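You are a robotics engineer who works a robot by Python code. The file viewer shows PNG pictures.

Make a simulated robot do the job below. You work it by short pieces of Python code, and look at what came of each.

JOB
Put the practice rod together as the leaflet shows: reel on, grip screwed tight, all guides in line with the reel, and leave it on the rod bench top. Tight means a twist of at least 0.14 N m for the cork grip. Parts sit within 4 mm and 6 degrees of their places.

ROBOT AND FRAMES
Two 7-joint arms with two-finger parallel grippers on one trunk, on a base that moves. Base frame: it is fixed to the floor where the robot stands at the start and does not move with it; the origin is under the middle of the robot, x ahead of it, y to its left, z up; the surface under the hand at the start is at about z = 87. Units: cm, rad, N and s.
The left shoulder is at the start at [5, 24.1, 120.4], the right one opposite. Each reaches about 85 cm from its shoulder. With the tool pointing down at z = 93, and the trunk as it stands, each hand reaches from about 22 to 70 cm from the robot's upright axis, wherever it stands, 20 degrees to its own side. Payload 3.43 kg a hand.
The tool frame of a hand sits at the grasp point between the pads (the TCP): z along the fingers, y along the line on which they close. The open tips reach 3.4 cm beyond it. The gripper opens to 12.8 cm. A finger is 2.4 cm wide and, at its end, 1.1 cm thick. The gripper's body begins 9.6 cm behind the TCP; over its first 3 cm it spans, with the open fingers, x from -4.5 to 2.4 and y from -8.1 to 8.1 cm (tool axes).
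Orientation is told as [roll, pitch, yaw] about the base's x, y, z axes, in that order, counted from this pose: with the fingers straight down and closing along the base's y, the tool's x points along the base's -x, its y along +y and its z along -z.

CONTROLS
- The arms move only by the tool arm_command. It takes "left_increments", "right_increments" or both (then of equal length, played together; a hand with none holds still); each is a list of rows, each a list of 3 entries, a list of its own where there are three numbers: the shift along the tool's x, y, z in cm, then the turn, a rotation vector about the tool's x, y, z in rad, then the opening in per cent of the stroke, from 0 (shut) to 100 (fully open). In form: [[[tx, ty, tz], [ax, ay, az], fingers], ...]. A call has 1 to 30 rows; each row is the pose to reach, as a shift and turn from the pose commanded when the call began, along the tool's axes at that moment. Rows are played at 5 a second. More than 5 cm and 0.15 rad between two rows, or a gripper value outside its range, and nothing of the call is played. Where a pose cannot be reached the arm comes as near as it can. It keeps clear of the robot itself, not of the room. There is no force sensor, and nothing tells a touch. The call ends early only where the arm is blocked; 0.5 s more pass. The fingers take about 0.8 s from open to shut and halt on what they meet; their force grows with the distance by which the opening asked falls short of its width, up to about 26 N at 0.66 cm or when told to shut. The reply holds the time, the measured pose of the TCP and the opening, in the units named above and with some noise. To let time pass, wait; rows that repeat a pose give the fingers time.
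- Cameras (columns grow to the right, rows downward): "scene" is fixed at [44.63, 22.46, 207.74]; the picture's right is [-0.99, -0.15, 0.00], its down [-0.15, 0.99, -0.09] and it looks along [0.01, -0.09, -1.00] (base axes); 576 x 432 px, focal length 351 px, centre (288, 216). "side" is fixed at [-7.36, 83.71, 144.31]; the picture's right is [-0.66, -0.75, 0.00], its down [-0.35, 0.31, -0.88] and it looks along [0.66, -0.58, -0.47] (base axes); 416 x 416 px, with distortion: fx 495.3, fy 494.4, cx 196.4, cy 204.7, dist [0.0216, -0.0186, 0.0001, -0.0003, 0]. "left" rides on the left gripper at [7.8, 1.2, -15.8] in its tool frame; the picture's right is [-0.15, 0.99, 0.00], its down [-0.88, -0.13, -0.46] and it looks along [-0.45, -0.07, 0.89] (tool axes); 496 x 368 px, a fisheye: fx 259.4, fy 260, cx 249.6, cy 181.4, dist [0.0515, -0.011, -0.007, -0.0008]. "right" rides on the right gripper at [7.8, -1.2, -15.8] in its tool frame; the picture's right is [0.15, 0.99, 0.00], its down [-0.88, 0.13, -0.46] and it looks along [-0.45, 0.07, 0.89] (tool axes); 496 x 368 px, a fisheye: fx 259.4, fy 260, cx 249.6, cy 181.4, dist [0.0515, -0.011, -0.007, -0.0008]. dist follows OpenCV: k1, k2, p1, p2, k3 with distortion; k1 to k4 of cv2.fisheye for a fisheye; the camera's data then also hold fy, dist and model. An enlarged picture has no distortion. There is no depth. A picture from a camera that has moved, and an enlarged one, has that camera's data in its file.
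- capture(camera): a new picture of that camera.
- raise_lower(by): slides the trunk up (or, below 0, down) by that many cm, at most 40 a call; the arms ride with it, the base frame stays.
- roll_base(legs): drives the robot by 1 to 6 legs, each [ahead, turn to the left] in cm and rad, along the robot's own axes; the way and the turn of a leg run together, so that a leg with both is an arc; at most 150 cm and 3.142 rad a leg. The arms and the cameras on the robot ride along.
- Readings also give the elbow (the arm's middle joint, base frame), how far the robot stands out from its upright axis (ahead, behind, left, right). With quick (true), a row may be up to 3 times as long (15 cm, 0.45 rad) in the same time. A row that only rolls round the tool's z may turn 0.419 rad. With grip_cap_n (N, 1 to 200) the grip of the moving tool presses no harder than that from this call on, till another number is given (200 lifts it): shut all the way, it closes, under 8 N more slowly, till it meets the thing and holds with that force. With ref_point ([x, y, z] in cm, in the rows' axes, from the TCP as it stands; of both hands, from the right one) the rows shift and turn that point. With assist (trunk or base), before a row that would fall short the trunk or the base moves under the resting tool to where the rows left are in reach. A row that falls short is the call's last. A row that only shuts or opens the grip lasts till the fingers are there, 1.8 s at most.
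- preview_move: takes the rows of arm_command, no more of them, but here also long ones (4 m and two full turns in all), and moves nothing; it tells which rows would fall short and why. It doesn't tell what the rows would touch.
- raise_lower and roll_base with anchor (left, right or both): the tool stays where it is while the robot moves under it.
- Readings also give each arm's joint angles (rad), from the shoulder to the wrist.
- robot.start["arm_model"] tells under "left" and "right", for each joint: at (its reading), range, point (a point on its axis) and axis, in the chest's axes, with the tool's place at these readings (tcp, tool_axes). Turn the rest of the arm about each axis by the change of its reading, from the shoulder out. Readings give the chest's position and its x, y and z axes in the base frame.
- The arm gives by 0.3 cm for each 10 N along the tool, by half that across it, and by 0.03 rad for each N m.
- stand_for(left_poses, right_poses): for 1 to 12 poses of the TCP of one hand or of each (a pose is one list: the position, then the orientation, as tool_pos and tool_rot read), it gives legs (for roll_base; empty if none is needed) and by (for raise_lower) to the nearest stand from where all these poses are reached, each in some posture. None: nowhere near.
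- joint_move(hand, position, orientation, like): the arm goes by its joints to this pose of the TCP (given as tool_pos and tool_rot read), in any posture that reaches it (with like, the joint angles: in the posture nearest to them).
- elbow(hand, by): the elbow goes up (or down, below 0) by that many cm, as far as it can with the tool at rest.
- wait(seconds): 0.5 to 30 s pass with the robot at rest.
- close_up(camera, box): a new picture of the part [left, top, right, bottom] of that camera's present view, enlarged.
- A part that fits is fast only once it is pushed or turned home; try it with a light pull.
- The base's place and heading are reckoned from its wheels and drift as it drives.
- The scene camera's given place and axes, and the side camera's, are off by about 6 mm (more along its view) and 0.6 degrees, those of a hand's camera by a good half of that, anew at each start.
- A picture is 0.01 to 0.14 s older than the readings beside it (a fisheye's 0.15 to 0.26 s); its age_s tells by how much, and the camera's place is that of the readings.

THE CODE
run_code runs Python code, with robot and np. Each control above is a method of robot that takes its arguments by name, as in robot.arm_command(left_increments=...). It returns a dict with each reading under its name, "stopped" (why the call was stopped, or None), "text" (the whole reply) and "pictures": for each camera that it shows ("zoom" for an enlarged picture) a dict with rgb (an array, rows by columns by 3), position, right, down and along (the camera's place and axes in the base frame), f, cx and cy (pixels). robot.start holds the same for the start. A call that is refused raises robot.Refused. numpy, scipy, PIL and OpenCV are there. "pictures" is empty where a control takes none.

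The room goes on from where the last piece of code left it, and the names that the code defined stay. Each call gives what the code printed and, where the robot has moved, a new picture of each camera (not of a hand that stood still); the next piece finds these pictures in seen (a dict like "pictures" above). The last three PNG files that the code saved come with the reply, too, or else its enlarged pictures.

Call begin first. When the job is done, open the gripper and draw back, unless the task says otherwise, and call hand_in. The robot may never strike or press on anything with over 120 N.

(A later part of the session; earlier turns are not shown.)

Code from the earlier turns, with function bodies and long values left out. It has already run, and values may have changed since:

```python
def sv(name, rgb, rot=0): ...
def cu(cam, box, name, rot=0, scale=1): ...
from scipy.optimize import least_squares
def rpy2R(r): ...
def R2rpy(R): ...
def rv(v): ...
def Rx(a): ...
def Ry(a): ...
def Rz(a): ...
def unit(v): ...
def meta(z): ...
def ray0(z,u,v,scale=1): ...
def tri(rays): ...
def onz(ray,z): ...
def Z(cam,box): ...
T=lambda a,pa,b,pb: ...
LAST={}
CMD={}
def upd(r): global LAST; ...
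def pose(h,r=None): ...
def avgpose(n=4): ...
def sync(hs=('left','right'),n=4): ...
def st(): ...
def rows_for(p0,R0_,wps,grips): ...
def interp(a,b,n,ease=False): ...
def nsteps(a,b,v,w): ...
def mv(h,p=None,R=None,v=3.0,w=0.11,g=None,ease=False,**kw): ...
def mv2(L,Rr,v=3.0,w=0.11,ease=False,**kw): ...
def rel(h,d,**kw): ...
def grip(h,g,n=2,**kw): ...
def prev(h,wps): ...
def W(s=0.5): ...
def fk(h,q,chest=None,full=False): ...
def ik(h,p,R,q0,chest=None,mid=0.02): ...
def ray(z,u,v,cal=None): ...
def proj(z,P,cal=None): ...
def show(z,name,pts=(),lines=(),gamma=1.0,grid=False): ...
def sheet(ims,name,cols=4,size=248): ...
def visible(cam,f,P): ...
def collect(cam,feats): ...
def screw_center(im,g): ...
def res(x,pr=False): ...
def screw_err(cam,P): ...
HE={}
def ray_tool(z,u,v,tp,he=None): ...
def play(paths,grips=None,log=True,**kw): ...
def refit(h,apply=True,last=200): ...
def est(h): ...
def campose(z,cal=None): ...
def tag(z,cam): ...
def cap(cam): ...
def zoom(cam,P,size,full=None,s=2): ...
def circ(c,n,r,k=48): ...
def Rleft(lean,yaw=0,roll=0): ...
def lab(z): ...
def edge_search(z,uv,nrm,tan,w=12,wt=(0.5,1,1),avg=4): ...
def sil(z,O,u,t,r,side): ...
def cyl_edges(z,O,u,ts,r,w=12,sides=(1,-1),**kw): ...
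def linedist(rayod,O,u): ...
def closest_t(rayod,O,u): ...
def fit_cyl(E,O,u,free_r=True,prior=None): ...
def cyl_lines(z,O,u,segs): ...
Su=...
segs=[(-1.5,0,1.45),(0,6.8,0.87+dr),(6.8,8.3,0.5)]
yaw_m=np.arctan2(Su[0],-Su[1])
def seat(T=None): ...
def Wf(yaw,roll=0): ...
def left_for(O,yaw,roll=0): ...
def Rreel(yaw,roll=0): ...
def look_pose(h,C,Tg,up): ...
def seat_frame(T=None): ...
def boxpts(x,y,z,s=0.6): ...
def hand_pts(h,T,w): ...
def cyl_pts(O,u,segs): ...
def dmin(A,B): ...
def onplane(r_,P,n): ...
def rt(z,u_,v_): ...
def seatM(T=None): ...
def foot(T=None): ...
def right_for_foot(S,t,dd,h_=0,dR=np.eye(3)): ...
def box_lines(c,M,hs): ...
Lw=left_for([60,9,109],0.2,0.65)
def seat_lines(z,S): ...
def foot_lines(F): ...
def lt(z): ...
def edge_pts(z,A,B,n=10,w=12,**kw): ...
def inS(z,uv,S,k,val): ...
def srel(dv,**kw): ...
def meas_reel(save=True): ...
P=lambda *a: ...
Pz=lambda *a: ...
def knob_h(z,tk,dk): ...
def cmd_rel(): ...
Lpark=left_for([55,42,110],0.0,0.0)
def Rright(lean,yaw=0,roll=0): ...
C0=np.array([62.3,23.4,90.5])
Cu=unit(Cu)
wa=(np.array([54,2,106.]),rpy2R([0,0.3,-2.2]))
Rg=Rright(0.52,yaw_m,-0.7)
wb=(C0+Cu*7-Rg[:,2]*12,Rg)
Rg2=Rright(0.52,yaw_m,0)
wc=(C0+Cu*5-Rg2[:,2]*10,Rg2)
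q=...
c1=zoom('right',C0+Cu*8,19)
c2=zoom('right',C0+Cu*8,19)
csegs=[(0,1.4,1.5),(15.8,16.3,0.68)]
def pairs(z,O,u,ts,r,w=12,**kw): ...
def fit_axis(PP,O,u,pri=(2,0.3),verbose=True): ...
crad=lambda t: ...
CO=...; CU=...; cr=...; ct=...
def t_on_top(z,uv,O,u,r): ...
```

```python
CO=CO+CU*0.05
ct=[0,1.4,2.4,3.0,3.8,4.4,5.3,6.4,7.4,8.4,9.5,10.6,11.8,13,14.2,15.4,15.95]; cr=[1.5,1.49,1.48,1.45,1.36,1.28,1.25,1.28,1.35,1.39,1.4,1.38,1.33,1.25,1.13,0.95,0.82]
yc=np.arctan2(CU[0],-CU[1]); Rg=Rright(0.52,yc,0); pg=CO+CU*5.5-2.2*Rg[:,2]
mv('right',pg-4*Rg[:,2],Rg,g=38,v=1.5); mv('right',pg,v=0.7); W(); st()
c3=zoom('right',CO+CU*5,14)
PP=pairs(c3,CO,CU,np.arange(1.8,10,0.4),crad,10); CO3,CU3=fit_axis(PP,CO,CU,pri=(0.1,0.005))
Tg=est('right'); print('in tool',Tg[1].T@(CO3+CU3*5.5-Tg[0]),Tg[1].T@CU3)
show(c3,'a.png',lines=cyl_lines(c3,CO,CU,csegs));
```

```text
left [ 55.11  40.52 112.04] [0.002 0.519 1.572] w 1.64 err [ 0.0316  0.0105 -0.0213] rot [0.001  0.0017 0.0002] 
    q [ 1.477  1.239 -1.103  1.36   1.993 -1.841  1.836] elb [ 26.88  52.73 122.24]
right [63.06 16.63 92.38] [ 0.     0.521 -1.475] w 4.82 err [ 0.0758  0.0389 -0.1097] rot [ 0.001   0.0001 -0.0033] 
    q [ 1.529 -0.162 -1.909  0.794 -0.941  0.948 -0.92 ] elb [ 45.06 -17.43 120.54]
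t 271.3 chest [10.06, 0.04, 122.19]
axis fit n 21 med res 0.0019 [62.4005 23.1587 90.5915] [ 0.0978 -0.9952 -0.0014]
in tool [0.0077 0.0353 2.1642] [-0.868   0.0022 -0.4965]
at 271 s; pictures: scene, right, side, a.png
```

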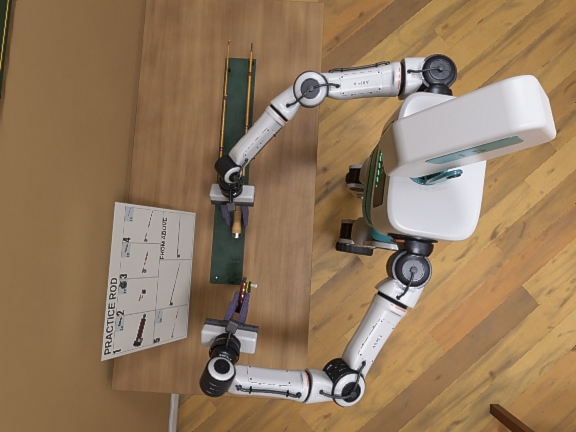

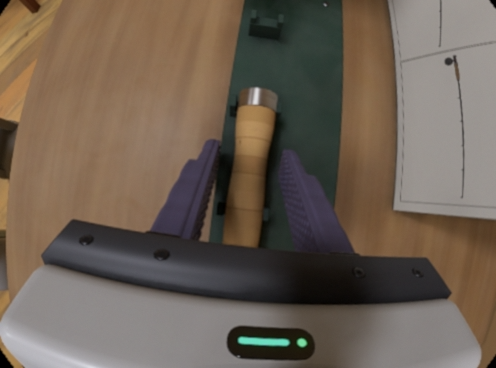

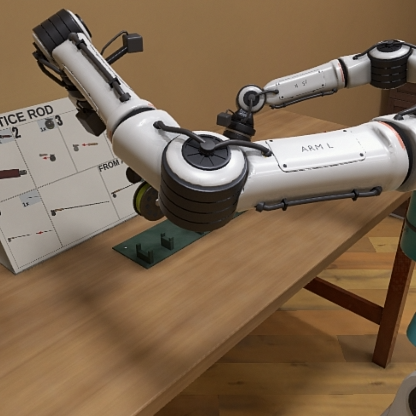

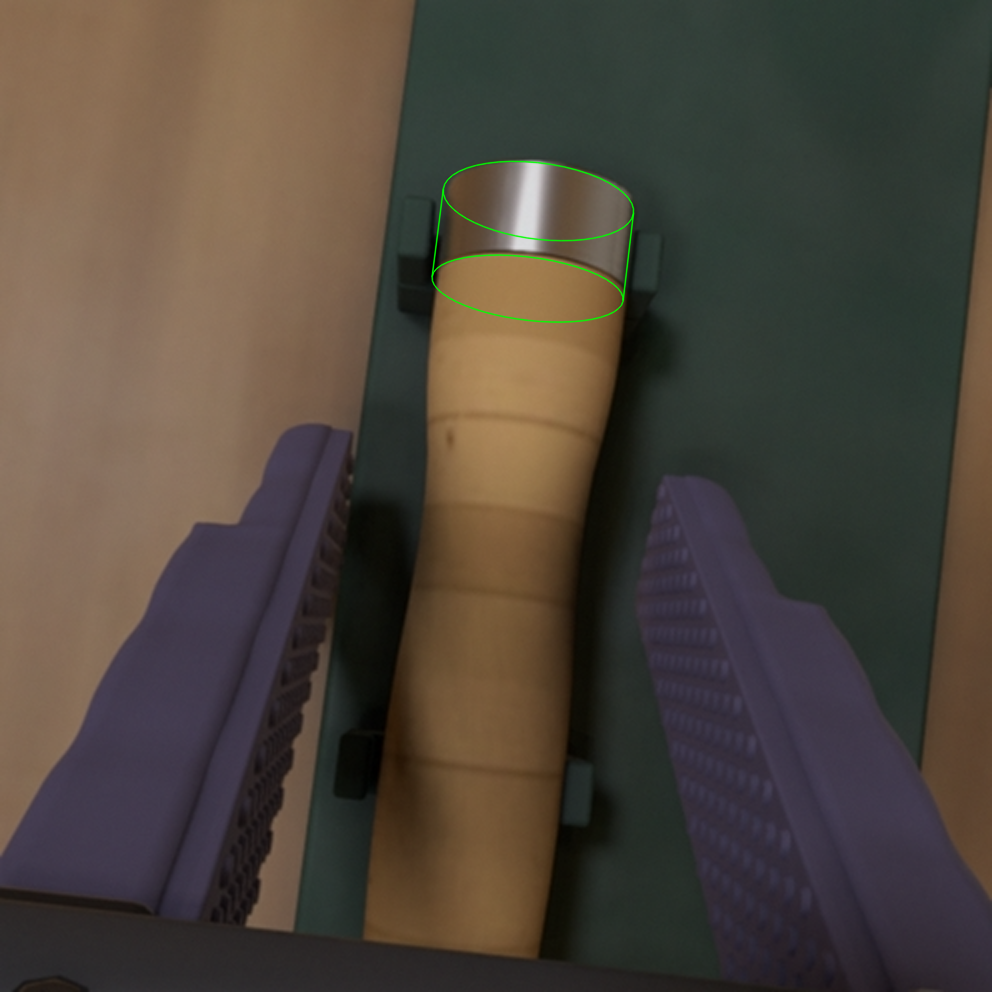

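```python
grip('right',0,grip_cap_n=6,log=False); W(); print(LAST['right_grip_width'])
grip('right',0,grip_cap_n=200,log=False); W(); print(LAST['right_grip_width'])
CORK_R=(Tg[1].T@(CO3-Tg[0]),Tg[1].T@CU3)
def cork(T=None):
    p,R=T or est('right'); return p+R@CORK_R[0],R@CORK_R[1]
rel('right',[0,0,3],v=0.6); rel('right',[0,0,8],v=2); W()
O,u=cork(); c4=zoom('right',O+u*5,14); show(c4,'a.png',lines=cyl_lines(c4,O,u,csegs))
def right_for_cork(O,u,yaw,roll):
    R=Rright(0.52,yaw,roll); a=R@CORK_R[1]; ax=np.cross(a,u); R=rv(ax/max(1e-9,np.linalg.norm(ax))*np.arcsin(np.linalg.norm(ax)))@R
    return np.array(O)-R@CORK_R[0],R
qR=np.array(LAST['right_joint angles']); qL=np.array(LAST['left_joint angles'])
for O in ([58,12,106],[55,10,106],[55,5,104],[52,8,104]):
  for yaw in (0,0.2):
    u=Wf(yaw)@[0,-1,0]; out=[]
    for roll in (-0.9,-0.6,0,0.6,0.9):
        q,e,m=ik('right',*right_for_cork(O+u*5.5,u,yaw,roll),qR,mid=0.05); out.append(round(m,2) if e<0.1 else -1)
    o2=[]
    for roll in (-0.6,-0.3,0,0.3,0.6):
        q,e,m=ik('left',*left_for(O,yaw,roll),qL,mid=0.05); o2.append(round(m,2) if e<0.1 else -1)
    print(O,yaw,'R',np.array(out),'L',np.array(o2))
```

```text
2.6
2.52
[58, 12, 106] 0 R [ 0.2   0.37  0.79  0.36 -1.  ] L [0.28 0.43 0.54 0.48 0.22]
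[58, 12, 106] 0.2 R [ 0.34  0.53  0.7  -1.   -1.  ] L [0.23 0.15 0.3  0.4  0.37]
[55, 10, 106] 0 R [0.07 0.24 0.74 0.44 0.16] L [0.18 0.3  0.43 0.5  0.32]
[55, 10, 106] 0.2 R [ 0.21  0.4   0.72  0.19 -1.  ] L [0.14 0.03 0.18 0.31 0.35]
[55, 5, 104] 0 R [0.03 0.18 0.69 0.42 0.14] L [0.22 0.2  0.34 0.44 0.38]
[55, 5, 104] 0.2 R [ 0.19  0.36  0.71  0.2  -1.  ] L [0.19 0.02 0.07 0.24 0.3 ]
[52, 8, 104] 0 R [-1.    0.11  0.59  0.51  0.28] L [0.08 0.18 0.32 0.42 0.44]
[52, 8, 104] 0.2 R [ 0.1   0.26  0.76  0.32 -1.  ] L [0.05 0.   0.05 0.23 0.29]
at 278 s; pictures: scene, right, side, a.png
```

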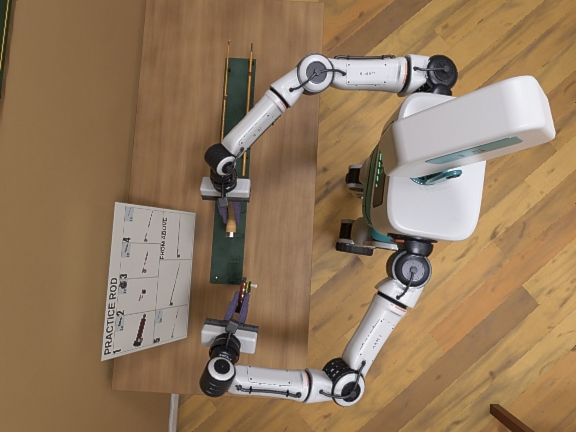

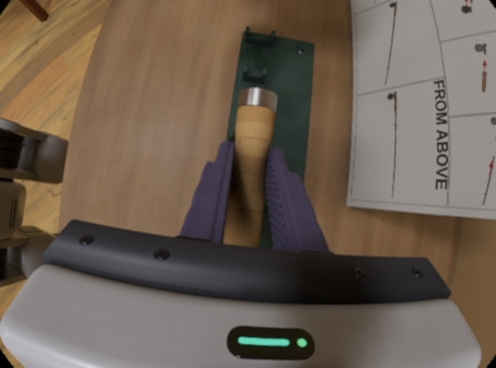

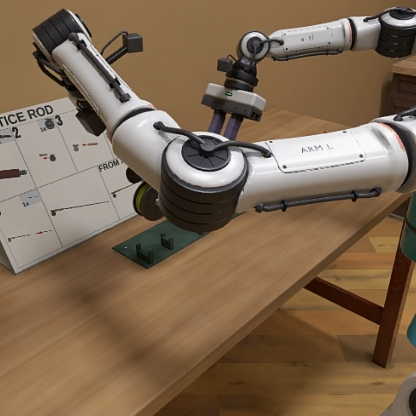

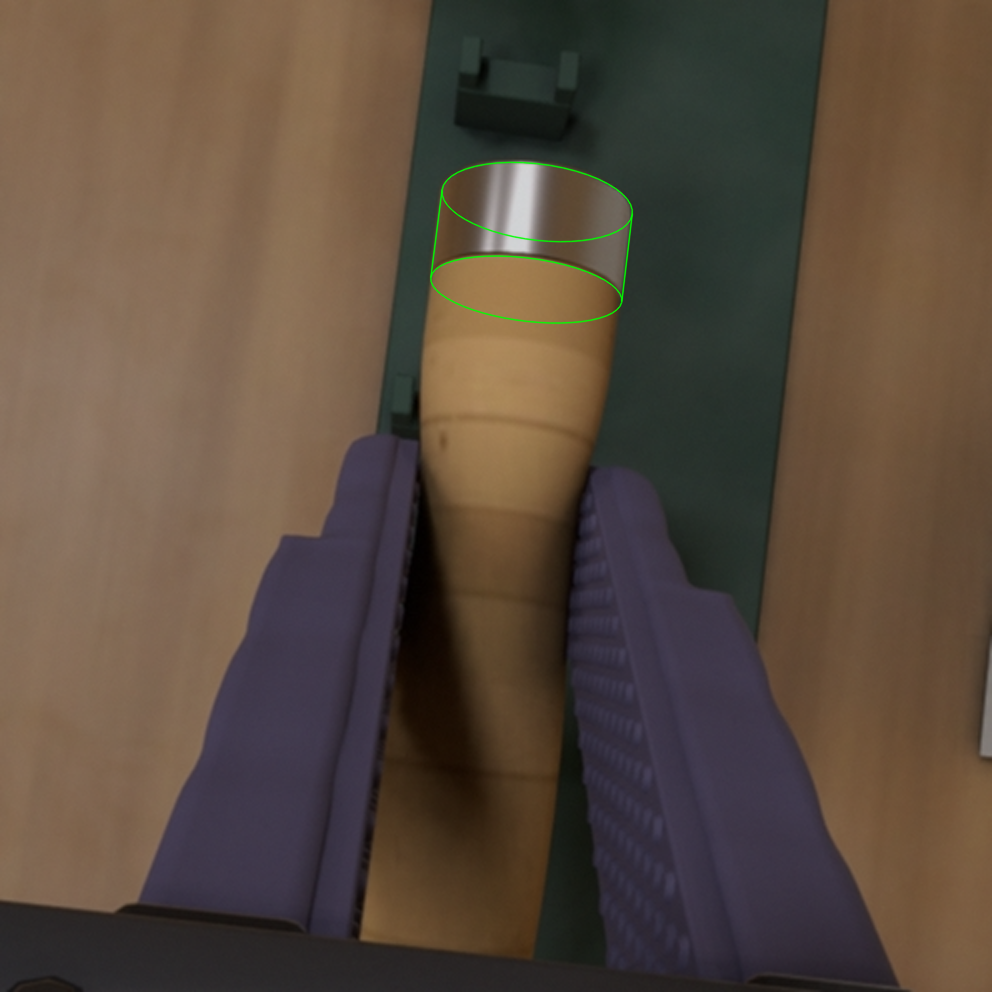

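```python
Lv=(np.array([54,32,108.]),Rleft(1.15,0.1,0))
camL=Lv[0]+Lv[1]@HE['left'][0]; ring=np.array([62,14,109.5]); uu=unit(ring-camL); print(camL,uu)
Rv=right_for_cork(ring,uu,0.2,0); print(ik('right',*Rv,qR),ik('left',*Lv,qL))
O,M=seatM(Lv); print(dmin(np.vstack([hand_pts('left',Lv,1.7),cyl_pts(O,M[:,0],segs)]),np.vstack([hand_pts('right',Rv,2.5),cyl_pts(ring,uu,[(0,16,1.5)])])))
mv('right',*Rv,v=2); mv('left',*Lv,v=2,w=0.08,ease=True); W(); st()
O,u=cork(); c5=zoom('left',O+u*1,6); show(c5,'a.png',gamma=0.55); show(c5,'b.png',gamma=0.55,lines=[circ(O,u,1.5),circ(O+u*1.4,u,0.9),circ(O+u*1.4,u,0.5)]);
```

```text
[ 51.4972  43.0291 121.0273] [ 0.3187 -0.8809 -0.3498]
(array([ 1.5536,  0.1787, -1.4496,  0.8927, -0.8371,  1.3265, -1.2803]), np.float64(0.00022306476679328043), np.float64(0.5801677423668532)) (array([ 0.4559,  1.1547, -0.2095,  1.5047,  2.3032, -1.5571,  1.8382]), np.float64(0.0002254118063671169), np.float64(0.4500357316382104))
12.722741382024644
left [ 54.03  31.99 107.96] [-0.006  1.147  1.665] w 1.64 err [ 0.03 -0.01 -0.04] rot [ 0.0032 -0.0022 -0.0003] 
    q [ 1.051  1.4   -1.105  1.513  2.637 -1.368  1.604] elb [ 21.82  54.39 119.48]
right [ 64.35   7.59 108.81] [ 0.032  0.876 -1.208] w 2.52 err [ 0.1112  0.0332 -0.1426] rot [-0.0019  0.0029  0.0023] 
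    q [ 1.613  0.169 -1.593  0.874 -0.693  1.29  -1.335] elb [ 45.84 -27.42 123.63]
t 283.2 chest [10.02, 0.0, 122.07]
at 283 s; pictures: scene, right, left, side, a.png, b.png
```

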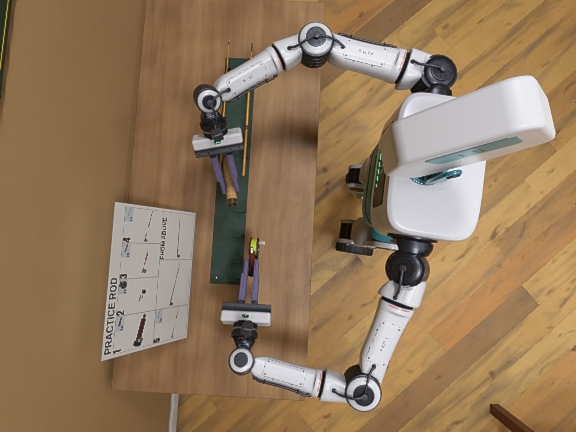

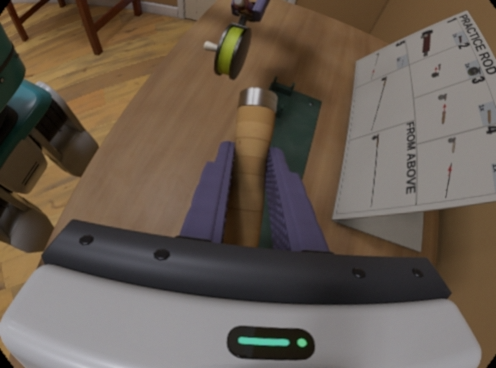

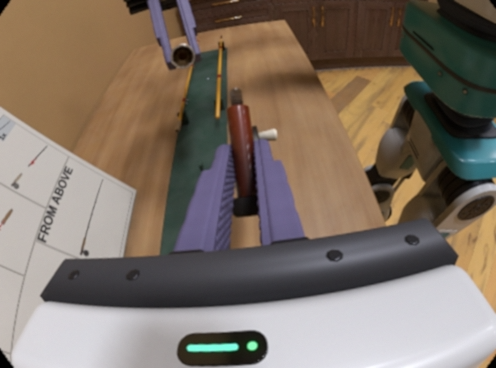

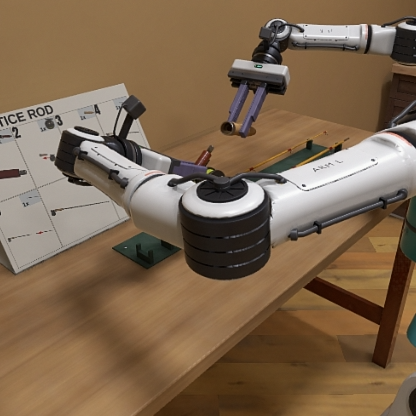

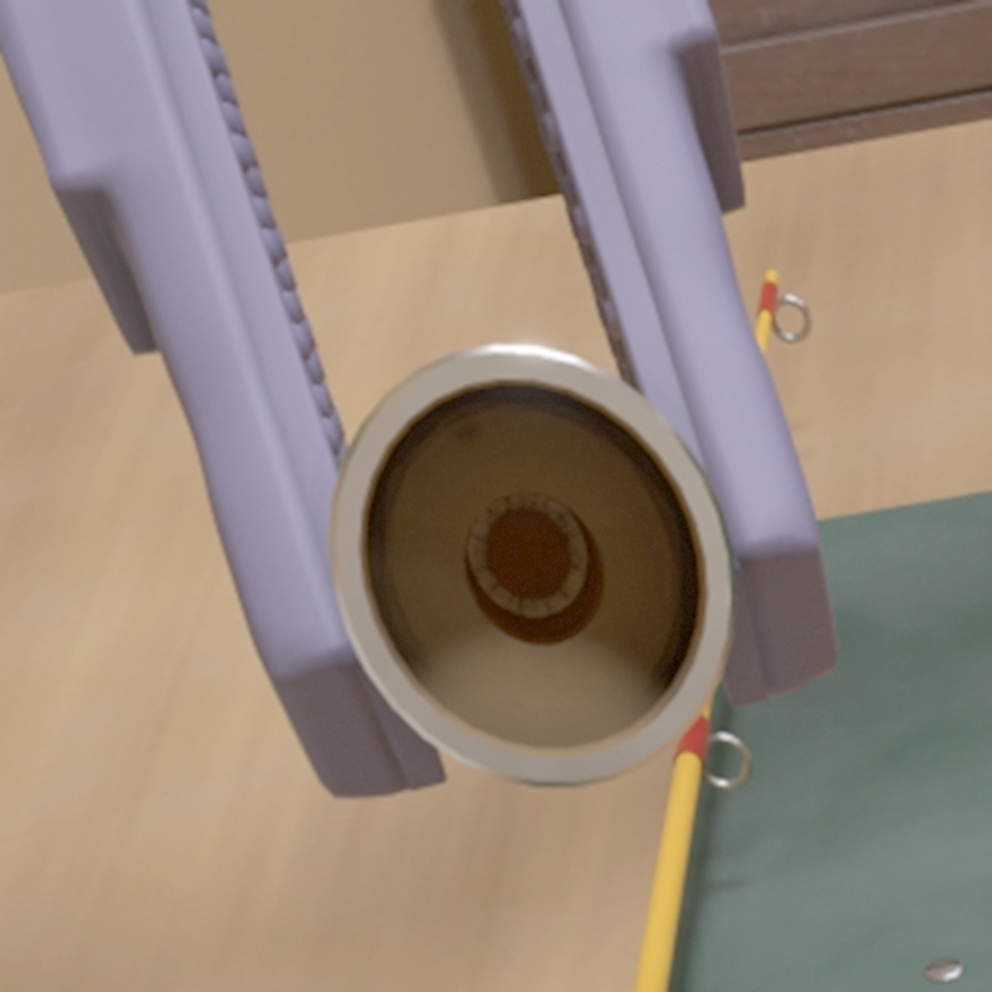

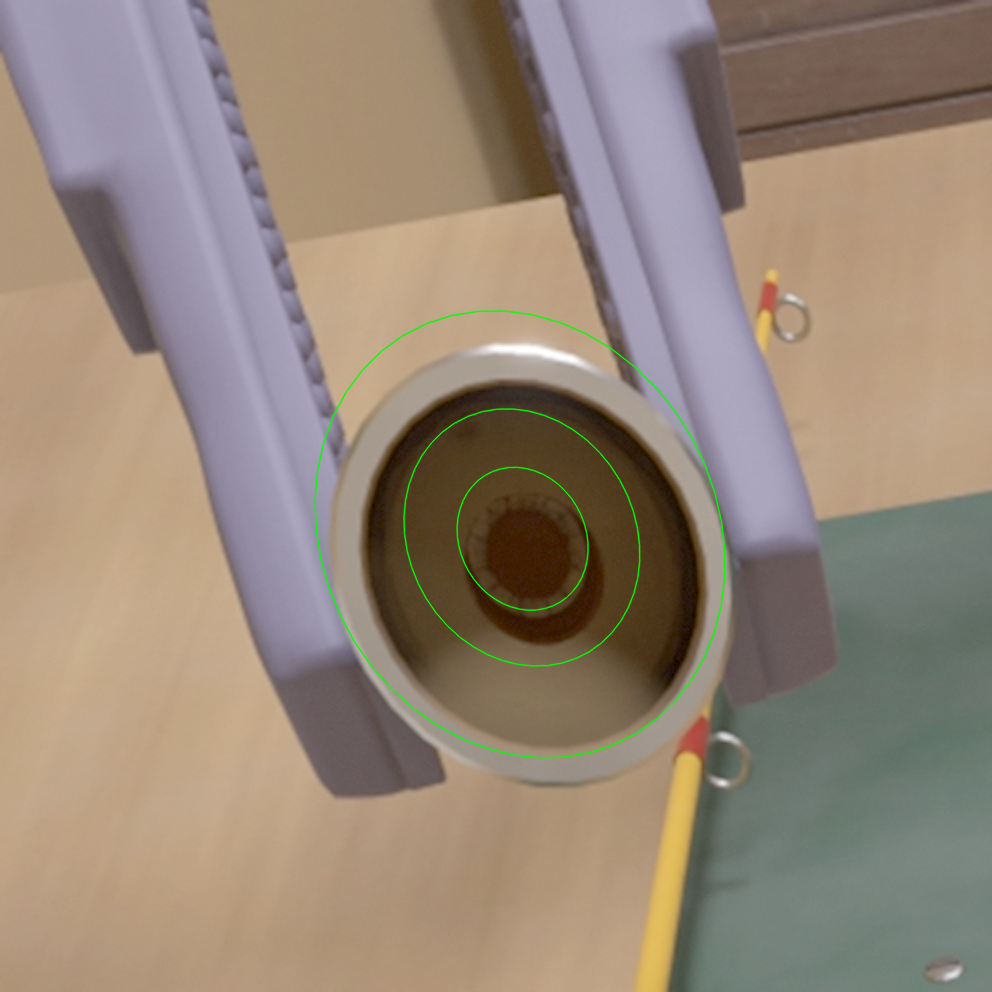

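```python
Ow=np.array([57,12,106.]); uw=np.array([0,-1.,0])
Lw=left_for(Ow,0,0.45); O,M=seatM(Lw); uw=M[:,0]; print(uw)
Rpre=right_for_cork(O+uw*16,uw,0,-0.65); Rw=right_for_cork(O+uw*9.3,uw,0,-0.65)
print(dmin(hand_pts('left',Lw,1.7),hand_pts('right',right_for_cork(O+uw*5.4,uw,0,0.45),2.5)))
mv('right',*Rpre,v=2); mv('left',Lw[0]+[0,8,2],Lw[1],v=2,w=0.08); mv('left',*Lw,v=1.5,ease=True); mv('right',*Rw,v=1.5); W(); st(); refit('left'); refit('right')
def meas_cork(save=True,seat_ts=np.linspace(4.5,6.5,11),verbose=True):
    W(); SO_,SM=seatM(); Su_=SM[:,0]; CO_,CU_=cork(); c=CO_
    zl=zoom('left',c+Su_*0.5,13); zr=zoom('right',c-Su_*0.5,13)
    Cs,Cc=(SO_+Su_*5.5,Su_),(CO_,CU_)
    for w_ in (16,6):
        PP=sum([pairs(z,Cs[0],Cs[1],seat_ts-5.5,0.875,w_) for z in (zl,zr)],[])
        Cs=fit_axis(PP,Cs[0],Su_,pri=(1,0.002),verbose=False)
        PC=pairs(zl,*Cc,np.r_[np.arange(1.6,3.6,0.2)],crad,w_)+pairs(zr,*Cc,np.r_[np.arange(1.6,3.6,0.2)],crad,w_)+pairs(zl,*Cc,np.arange(0.2,1.3,0.2),1.5,w_)+pairs(zr,*Cc,np.arange(0.2,1.3,0.2),1.5,w_)
        Cc=fit_axis(PC,Cc[0],CU_,pri=(1,0.002),verbose=False)
    e=SM.T@(Cc[0]+Cc[1]*1.4-Cs[0])-(SM.T@Cs[1])*((Cc[0]+Cc[1]*1.4-Cs[0])@Cs[1])
    if verbose: print('nominal',SM.T@(CO_-SO_),'hole offset',e[1:],'angle',(SM.T@(Cc[1]-Cs[1]))[1:],'n',len(PP),len(PC),'seat shift',SM.T@(Cs[0]-SO_),SM.T@Cs[1])
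    if save:
        for z,n in ((zl,'a.png'),(zr,'b.png')):
            show(z,n,gamma=0.8,lines=cyl_lines(z,Cs[0]-Cs[1]*5.5,Cs[1],segs)+cyl_lines(z,*Cc,[(0,1.4,1.5)])+[[sil(z,*Cc,t,crad(t),sd) for t in np.arange(1.4,16,0.3)] for sd in (1,-1)])
    return SM@e,Cs,Cc,zl,zr
e,Cs,Cc,zl,zr=meas_cork()
```

```text
[-0.0022 -1.      0.0037]
4.849795955873492
left [ 57.99  10.42 107.69] [0.51  0.462 1.812] w 1.64 err [ 0.0228 -0.0895 -0.132 ] rot [ 0.0014  0.0023 -0.0038] 
    q [ 1.513  0.559 -1.339  1.237  2.138 -1.7    2.463] elb [ 42.42  39.31 121.09]
right [ 55.98  -3.74 107.28] [ 0.717  0.404 -1.242] w 2.51 err [ 0.1794  0.1329 -0.2491] rot [-0.0005  0.0012  0.0004] 
    q [ 2.016  0.737 -1.998  2.255 -2.112  0.733  0.087] elb [ 37.01 -43.83 131.86]
t 292.4 chest [10.12, -0.03, 122.37]
refit left 17 [ 0.0003 -0.0001 -0.0002  0.0037 -0.0065 -0.0044] 0.8200704770276945
refit right 29 [ 0.0003  0.0014  0.0001  0.0445  0.0083 -0.0718] 0.916471026702686
nominal [ 9.2257  0.0325 -0.1255] hole offset [-0.1588 -0.1152] angle [-0.0041  0.0038] n 22 32 seat shift [ 5.5     0.1929 -0.0101] [ 1.      0.0003 -0.0006]
at 293 s; pictures: scene, right, left, side, a.png, b.png
```

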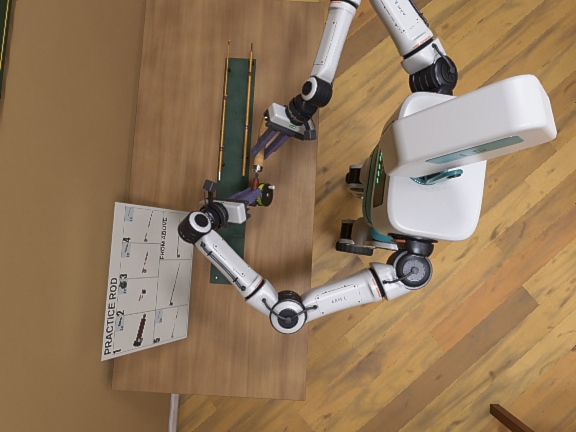

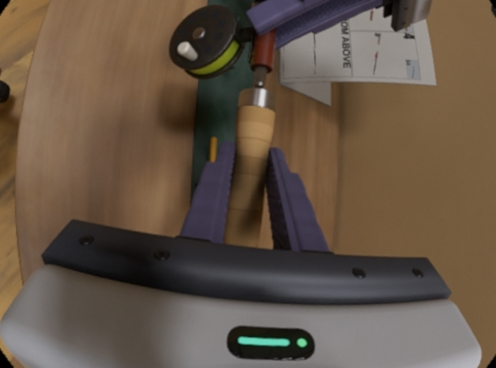

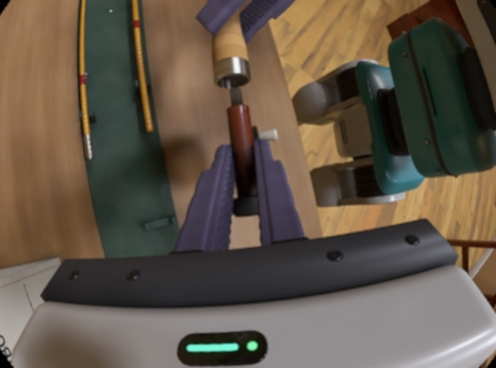

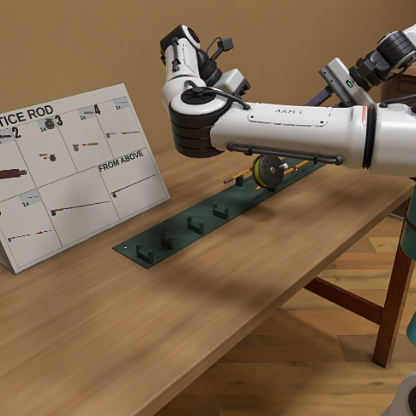

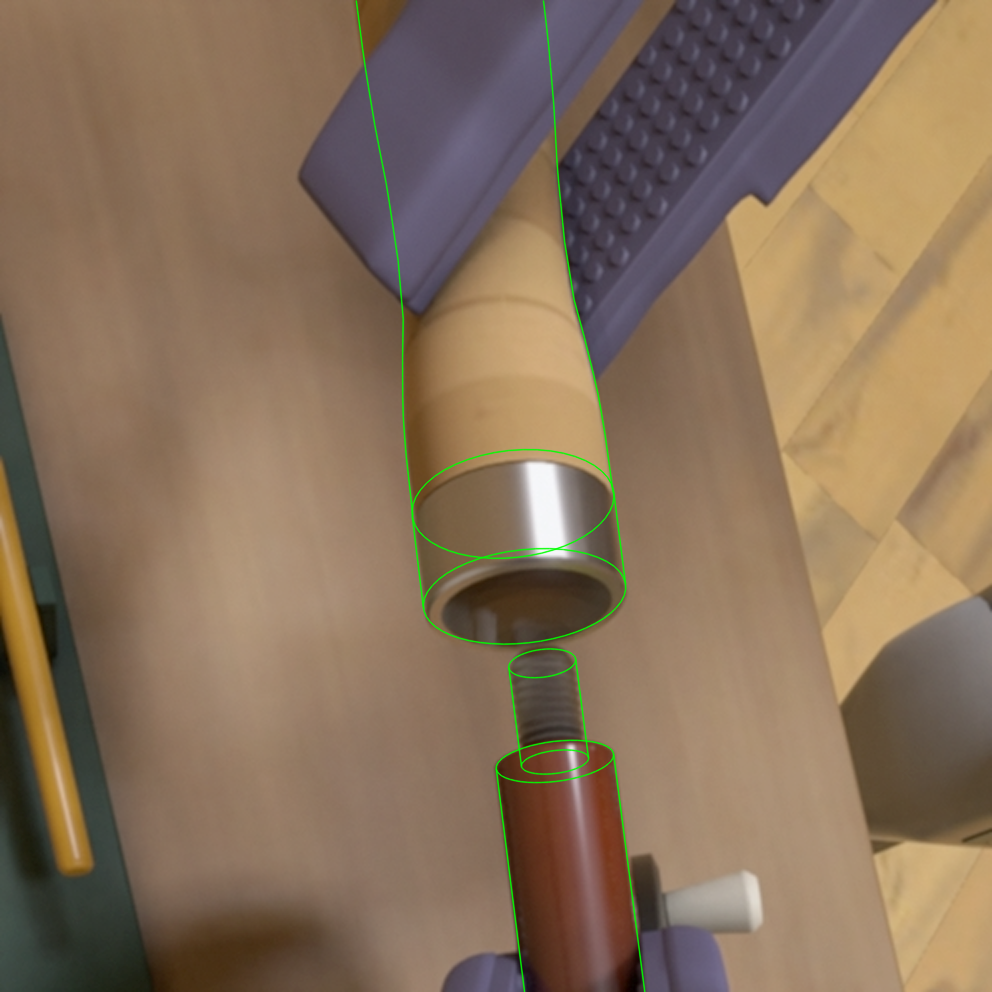

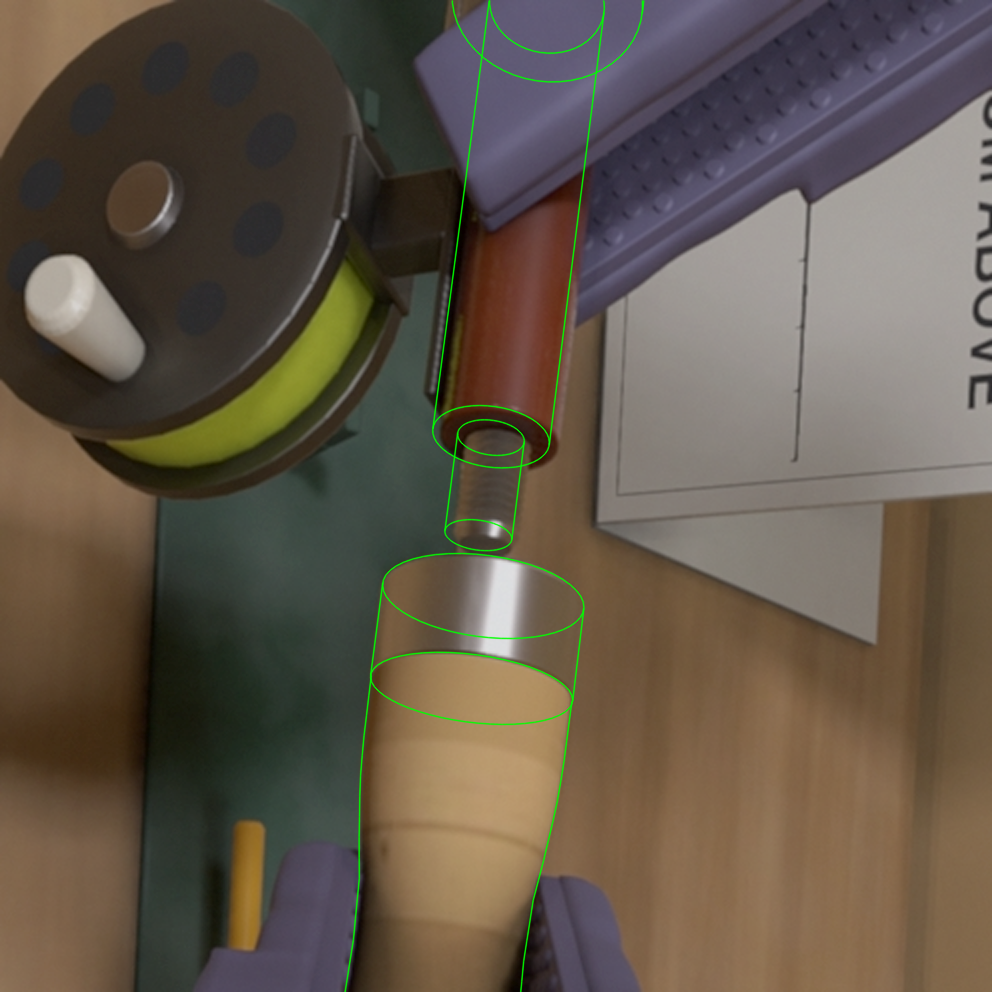

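```python
SO_,SM=seatM(); c=SO_+SM[:,0]*8.2
zl=zoom('left',c,6.5); zr=zoom('right',c,6.5); print(zl['f'],zr['f'])
show(zl,'a.png',gamma=0.65); show(zr,'b.png',gamma=0.65);
```

```text
1388.3 1382.7
at 293 s; pictures: a.png, b.png
```

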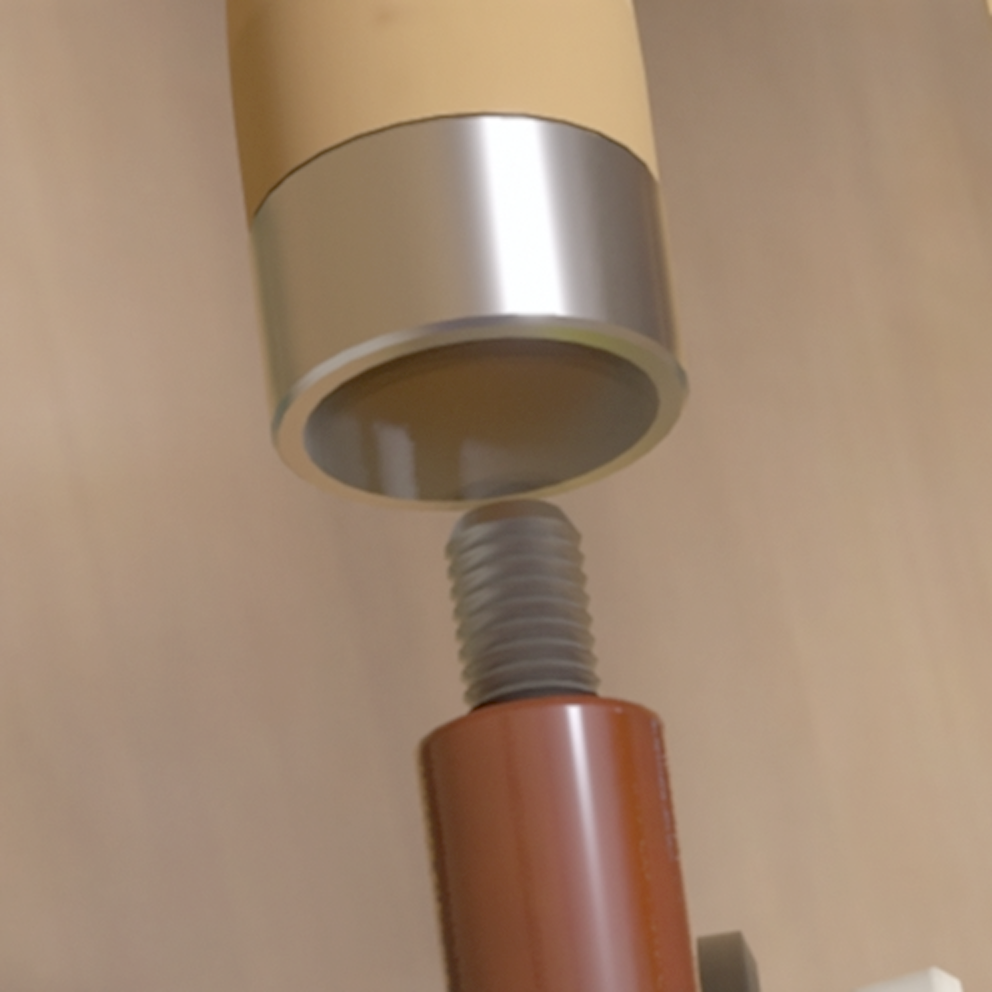

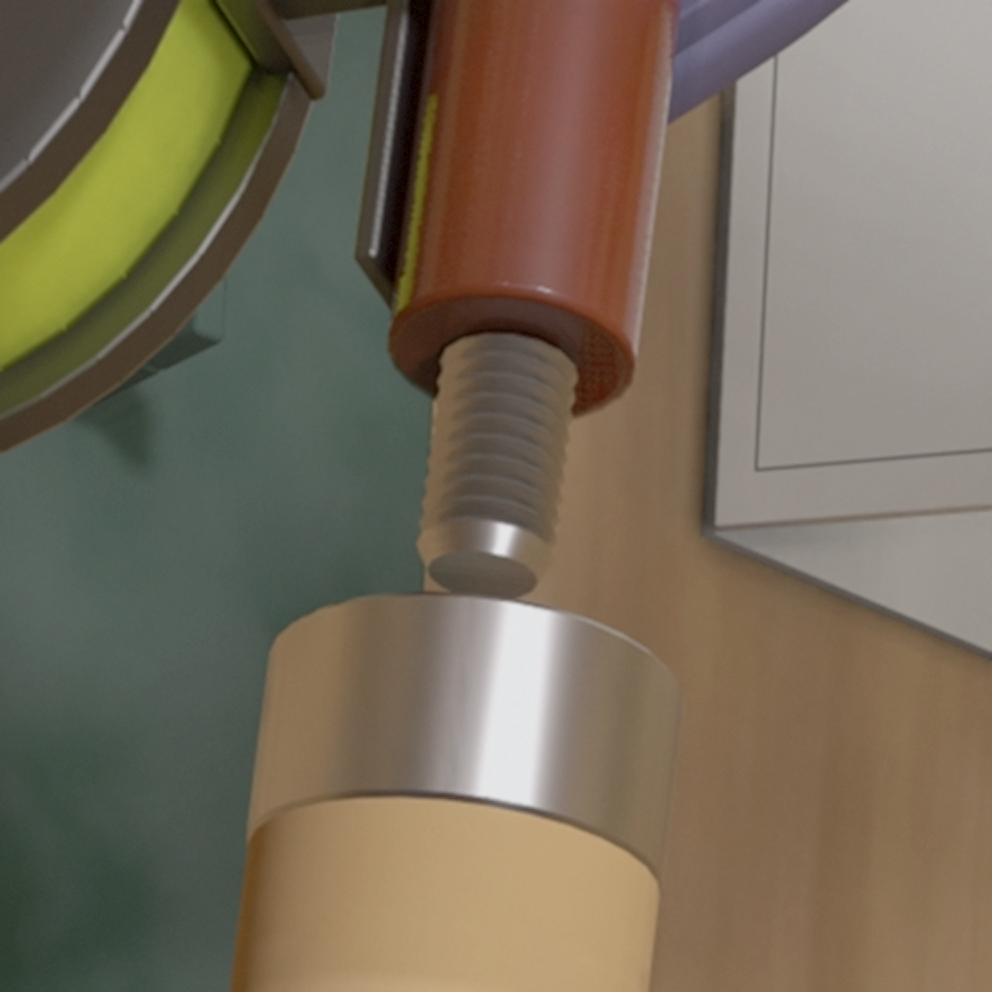

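```python
def circ_edges(z,C,u,r,angs,w=10,**kw):
    "angs in deg, 0 = the point of the circle that faces the camera"
    o,_=campose(z); v=o-C; v=unit(v-u*(v@u)); n=np.cross(u,v); out=[]; H,Wd=z['img'].shape[:2]
    for a in np.radians(angs):
        f=lambda a:C+r*(np.cos(a)*v+np.sin(a)*n)
        p=proj(z,f(a)); tan=unit(proj(z,f(a+0.01))-p); nrm=np.array([-tan[1],tan[0]])
        if not(w<p[0]<Wd-w and w<p[1]<H-w): continue
        e=edge_search(z,p,nrm,tan,w,avg=2,**kw)
        if e is not None: out.append((z,e,a,v,n,nrm))
    return out
def fit_circles(specs,C,u,ws=(20,10,5),pri=1.0,show_res=False):
    "specs: (z,t,r,angs); returns shifted C"
    for w_ in ws:
        E=[(t,r,e) for z,t,r,angs in specs for e in circ_edges(z,C+u*t,u,r,angs,w_)]
        def f(x): return np.r_[[(proj(e[0],C+x+u*t+r*(np.cos(e[2])*e[3]+np.sin(e[2])*e[4]))-e[1])@e[5]/1.5 for t,r,e in E],x/pri]
        s=least_squares(f,np.zeros(3),loss='soft_l1'); s=least_squares(f,s.x,loss='cauchy'); C=C+s.x
    return C,1.5*np.median(abs(s.fun[:-3])),len(E)
A=lambda a,b,n=12: np.linspace(a,b,n)
def meas_cork(save=True):
    W(); SO_,SM=seatM(); Su_=SM[:,0]; CO_,CU_=cork(); c=0.5*(CO_+CU_*1.0+SO_+Su_*6.8)
    zl=zoom('left',c,6.5); zr=zoom('right',c,6.5)
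    Bs,r1,n1=fit_circles([(zl,0,0.865,A(-85,85,20)),(zr,0,0.865,np.r_[A(80,135,8),A(-135,-80,8)]),(zr,-0.02,0.865,A(-60,60,6))],SO_+Su_*6.8,Su_)
    Bc,r2,n2=fit_circles([(zl,1.38,1.5,A(-80,80,20)),(zr,1.38,1.5,A(-80,80,20))],CO_,CU_)
    e=SM.T@(Bc+CU_*1.4-Bs); t=(Bc-Bs)@Su_+6.8
    print('nominal',SM.T@(CO_-SO_),'| ring t %.3f'%t,'hole off (d,h)',e[1:],'ang',(SM.T@CU_)[1:],'res %.2f %.2f'%(r1,r2),n1,n2)
    if save:
        for z,n in ((zl,'a.png'),(zr,'b.png')):
            show(z,n,gamma=0.65,lines=[circ(Bs,Su_,0.865),circ(Bs+Su_*1.5,Su_,0.39),circ(Bs+Su_*1.3,Su_,0.5),circ(Bc,CU_,1.5),circ(Bc,CU_,1.27),circ(Bc+CU_*1.38,CU_,1.5)])
    return t,SM@np.r_[0,e[1:]],Bs,Bc
t,e,Bs,Bc=meas_cork()
```

```text
nominal [ 9.2257  0.0352 -0.1268] | ring t 9.173 hole off (d,h) [ 0.0327 -0.1339] ang [-0.0035 -0.003 ] res 1.31 1.13 42 40
at 293 s; pictures: scene, side, a.png, b.png
```

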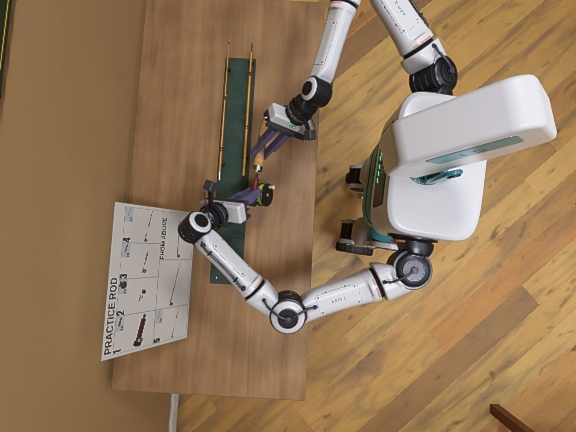

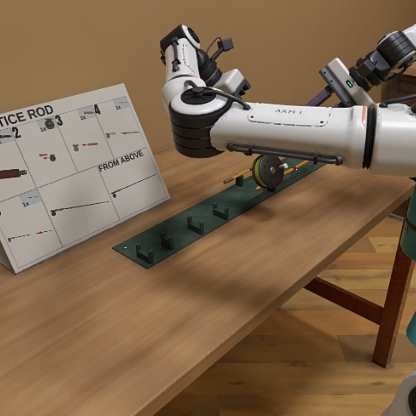

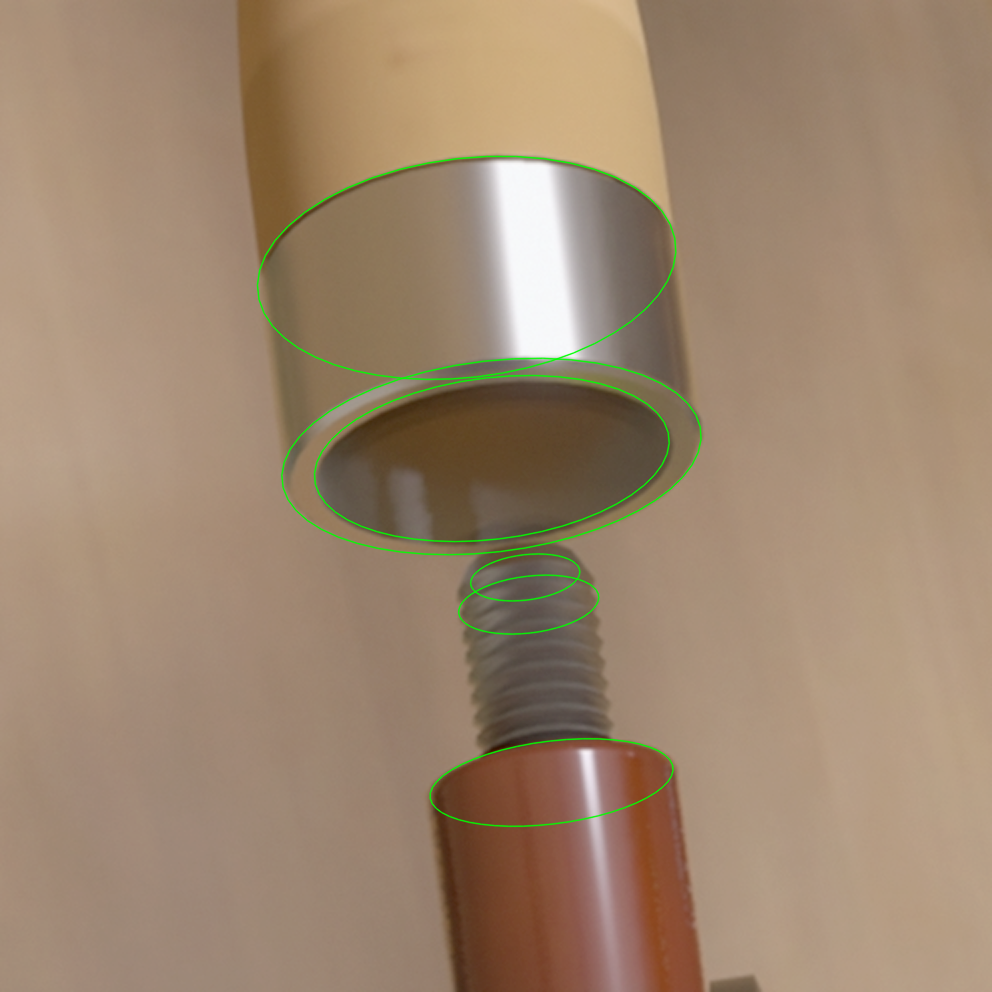

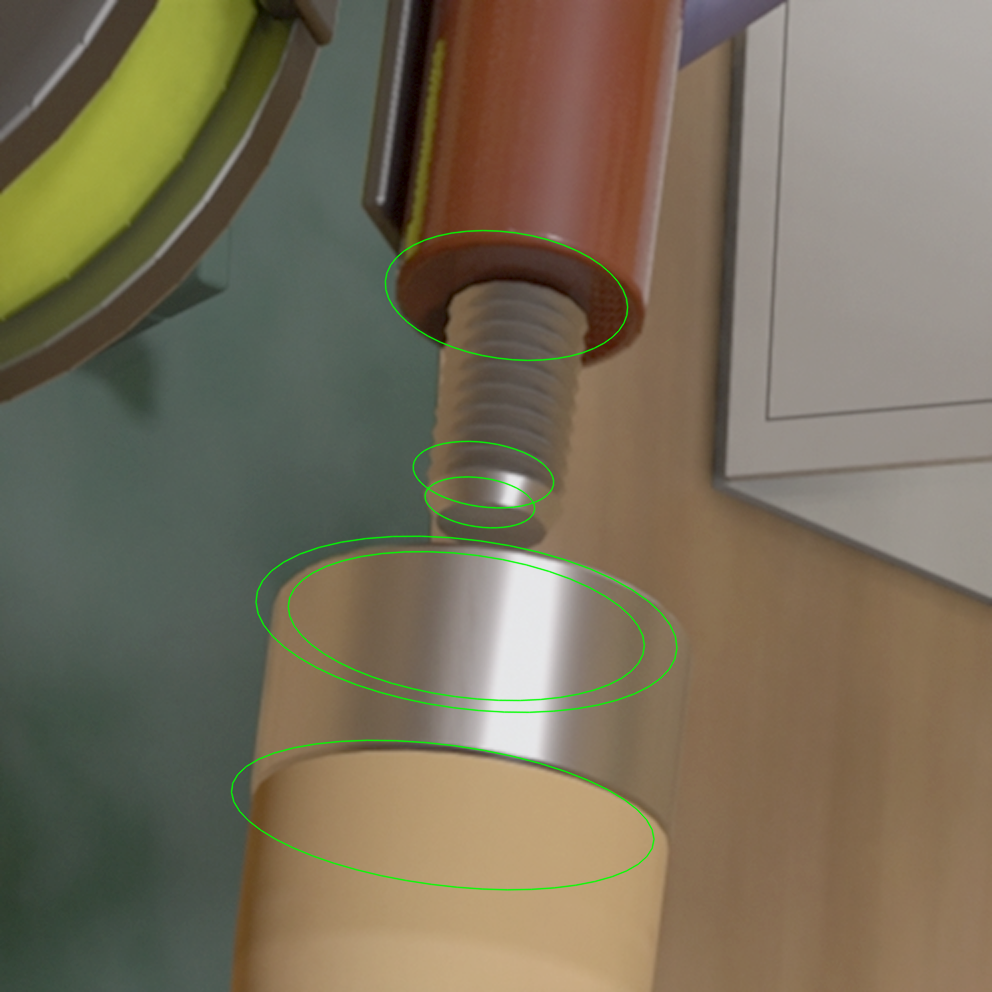

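```python
def view_n(z,C,u):
    o,_=campose(z); v=o-C; v=unit(v-u*(v@u)); return np.cross(u,v)
def fit_circ1(z,specs,C,u,ws=(22,10,5),sils=()):
    n=view_n(z,C,u)
    for w_ in ws:
        E=[(t,r,e) for t,r,angs in specs for e in circ_edges(z,C+u*t,u,r,angs,w_)]
        ES=[e for ts,r in sils for e in cyl_edges(z,C,u,ts,r,w_)]; RS=[ray(z,*e[1]) for e in ES]; k=z['f']*z['s']/np.linalg.norm(C-campose(z)[0])
        def f(x):
            C2=C+n*x[0]+u*x[1]
            return np.r_[[(proj(z,C2+u*t+r*(np.cos(e[2])*e[3]+np.sin(e[2])*e[4]))-e[1])@e[5]/1.5 for t,r,e in E],[(abs(linedist(r_,C2,u))-e[2])*k/1.5 for r_,e in zip(RS,ES)],x/1.0]
        s=least_squares(f,np.zeros(2),loss='soft_l1'); s=least_squares(f,s.x,loss='cauchy'); C=C+n*s.x[0]+u*s.x[1]
    return C,n,1.5*np.median(abs(s.fun[:-2]))
def meas_cork(save=True):
    W(); SO_,SM=seatM(); Su_=SM[:,0]; CO_,CU_=cork(); c=0.5*(CO_+CU_*1.0+SO_+Su_*6.8)
    zl=zoom('left',c,6.5); zr=zoom('right',c,6.5); N=[];b=[];ts=[];rs=[]
    for z,sp,nm in ((zl,[(0,0.865,A(-85,85,20))],'a.png'),(zr,[(0,0.865,np.r_[A(85,135,10),A(-135,-85,10)]),(0,0.47,A(-60,60,8))],'b.png')):
        Bs,n,r1=fit_circ1(z,sp,SO_+Su_*6.8,Su_)
        Bc,n2,r2=fit_circ1(z,[(1.38,1.5,A(-80,80,20))],CO_,CU_,sils=[(A(1.5,2.6,8),1.48)])
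        N.append((SM.T@n)[1:]); b.append((Bc+CU_*1.4-Bs)@n); ts.append((Bc-Bs)@Su_+6.8); rs+=[r1,r2]
        if save: show(z,nm,gamma=0.65,lines=[circ(Bs,Su_,0.865),circ(Bs+Su_*1.62,Su_,0.39),circ(Bs+Su_*1.42,Su_,0.5),circ(Bc,CU_,1.5),circ(Bc,CU_,1.27),circ(Bc+CU_*1.38,CU_,1.5)])
    e=np.linalg.solve(N,b)
    print('nominal',SM.T@(CO_-SO_),'| ring t',np.array(ts),'hole off (d,h)',e,'ang',(SM.T@CU_)[1:],'res',np.round(rs,2))
    return np.mean(ts),SM@np.r_[0,e]
t,e=meas_cork(False)
rel('right',-e-uw*0.2,v=0.1)
t,e=meas_cork()
```

```text
nominal [ 9.2257  0.0352 -0.1268] | ring t [9.1389 9.1471] hole off (d,h) [-0.0146 -0.1284] ang [-0.0035 -0.003 ] res [0.37 0.82 1.48 0.96]
nominal [9.1012 0.0113 0.0569] | ring t [9.0625 9.0721] hole off (d,h) [-0.0542  0.007 ] ang [-0.0035 -0.003 ] res [0.38 1.67 1.16 0.95]
at 295 s; pictures: scene, side, a.png, b.png
```

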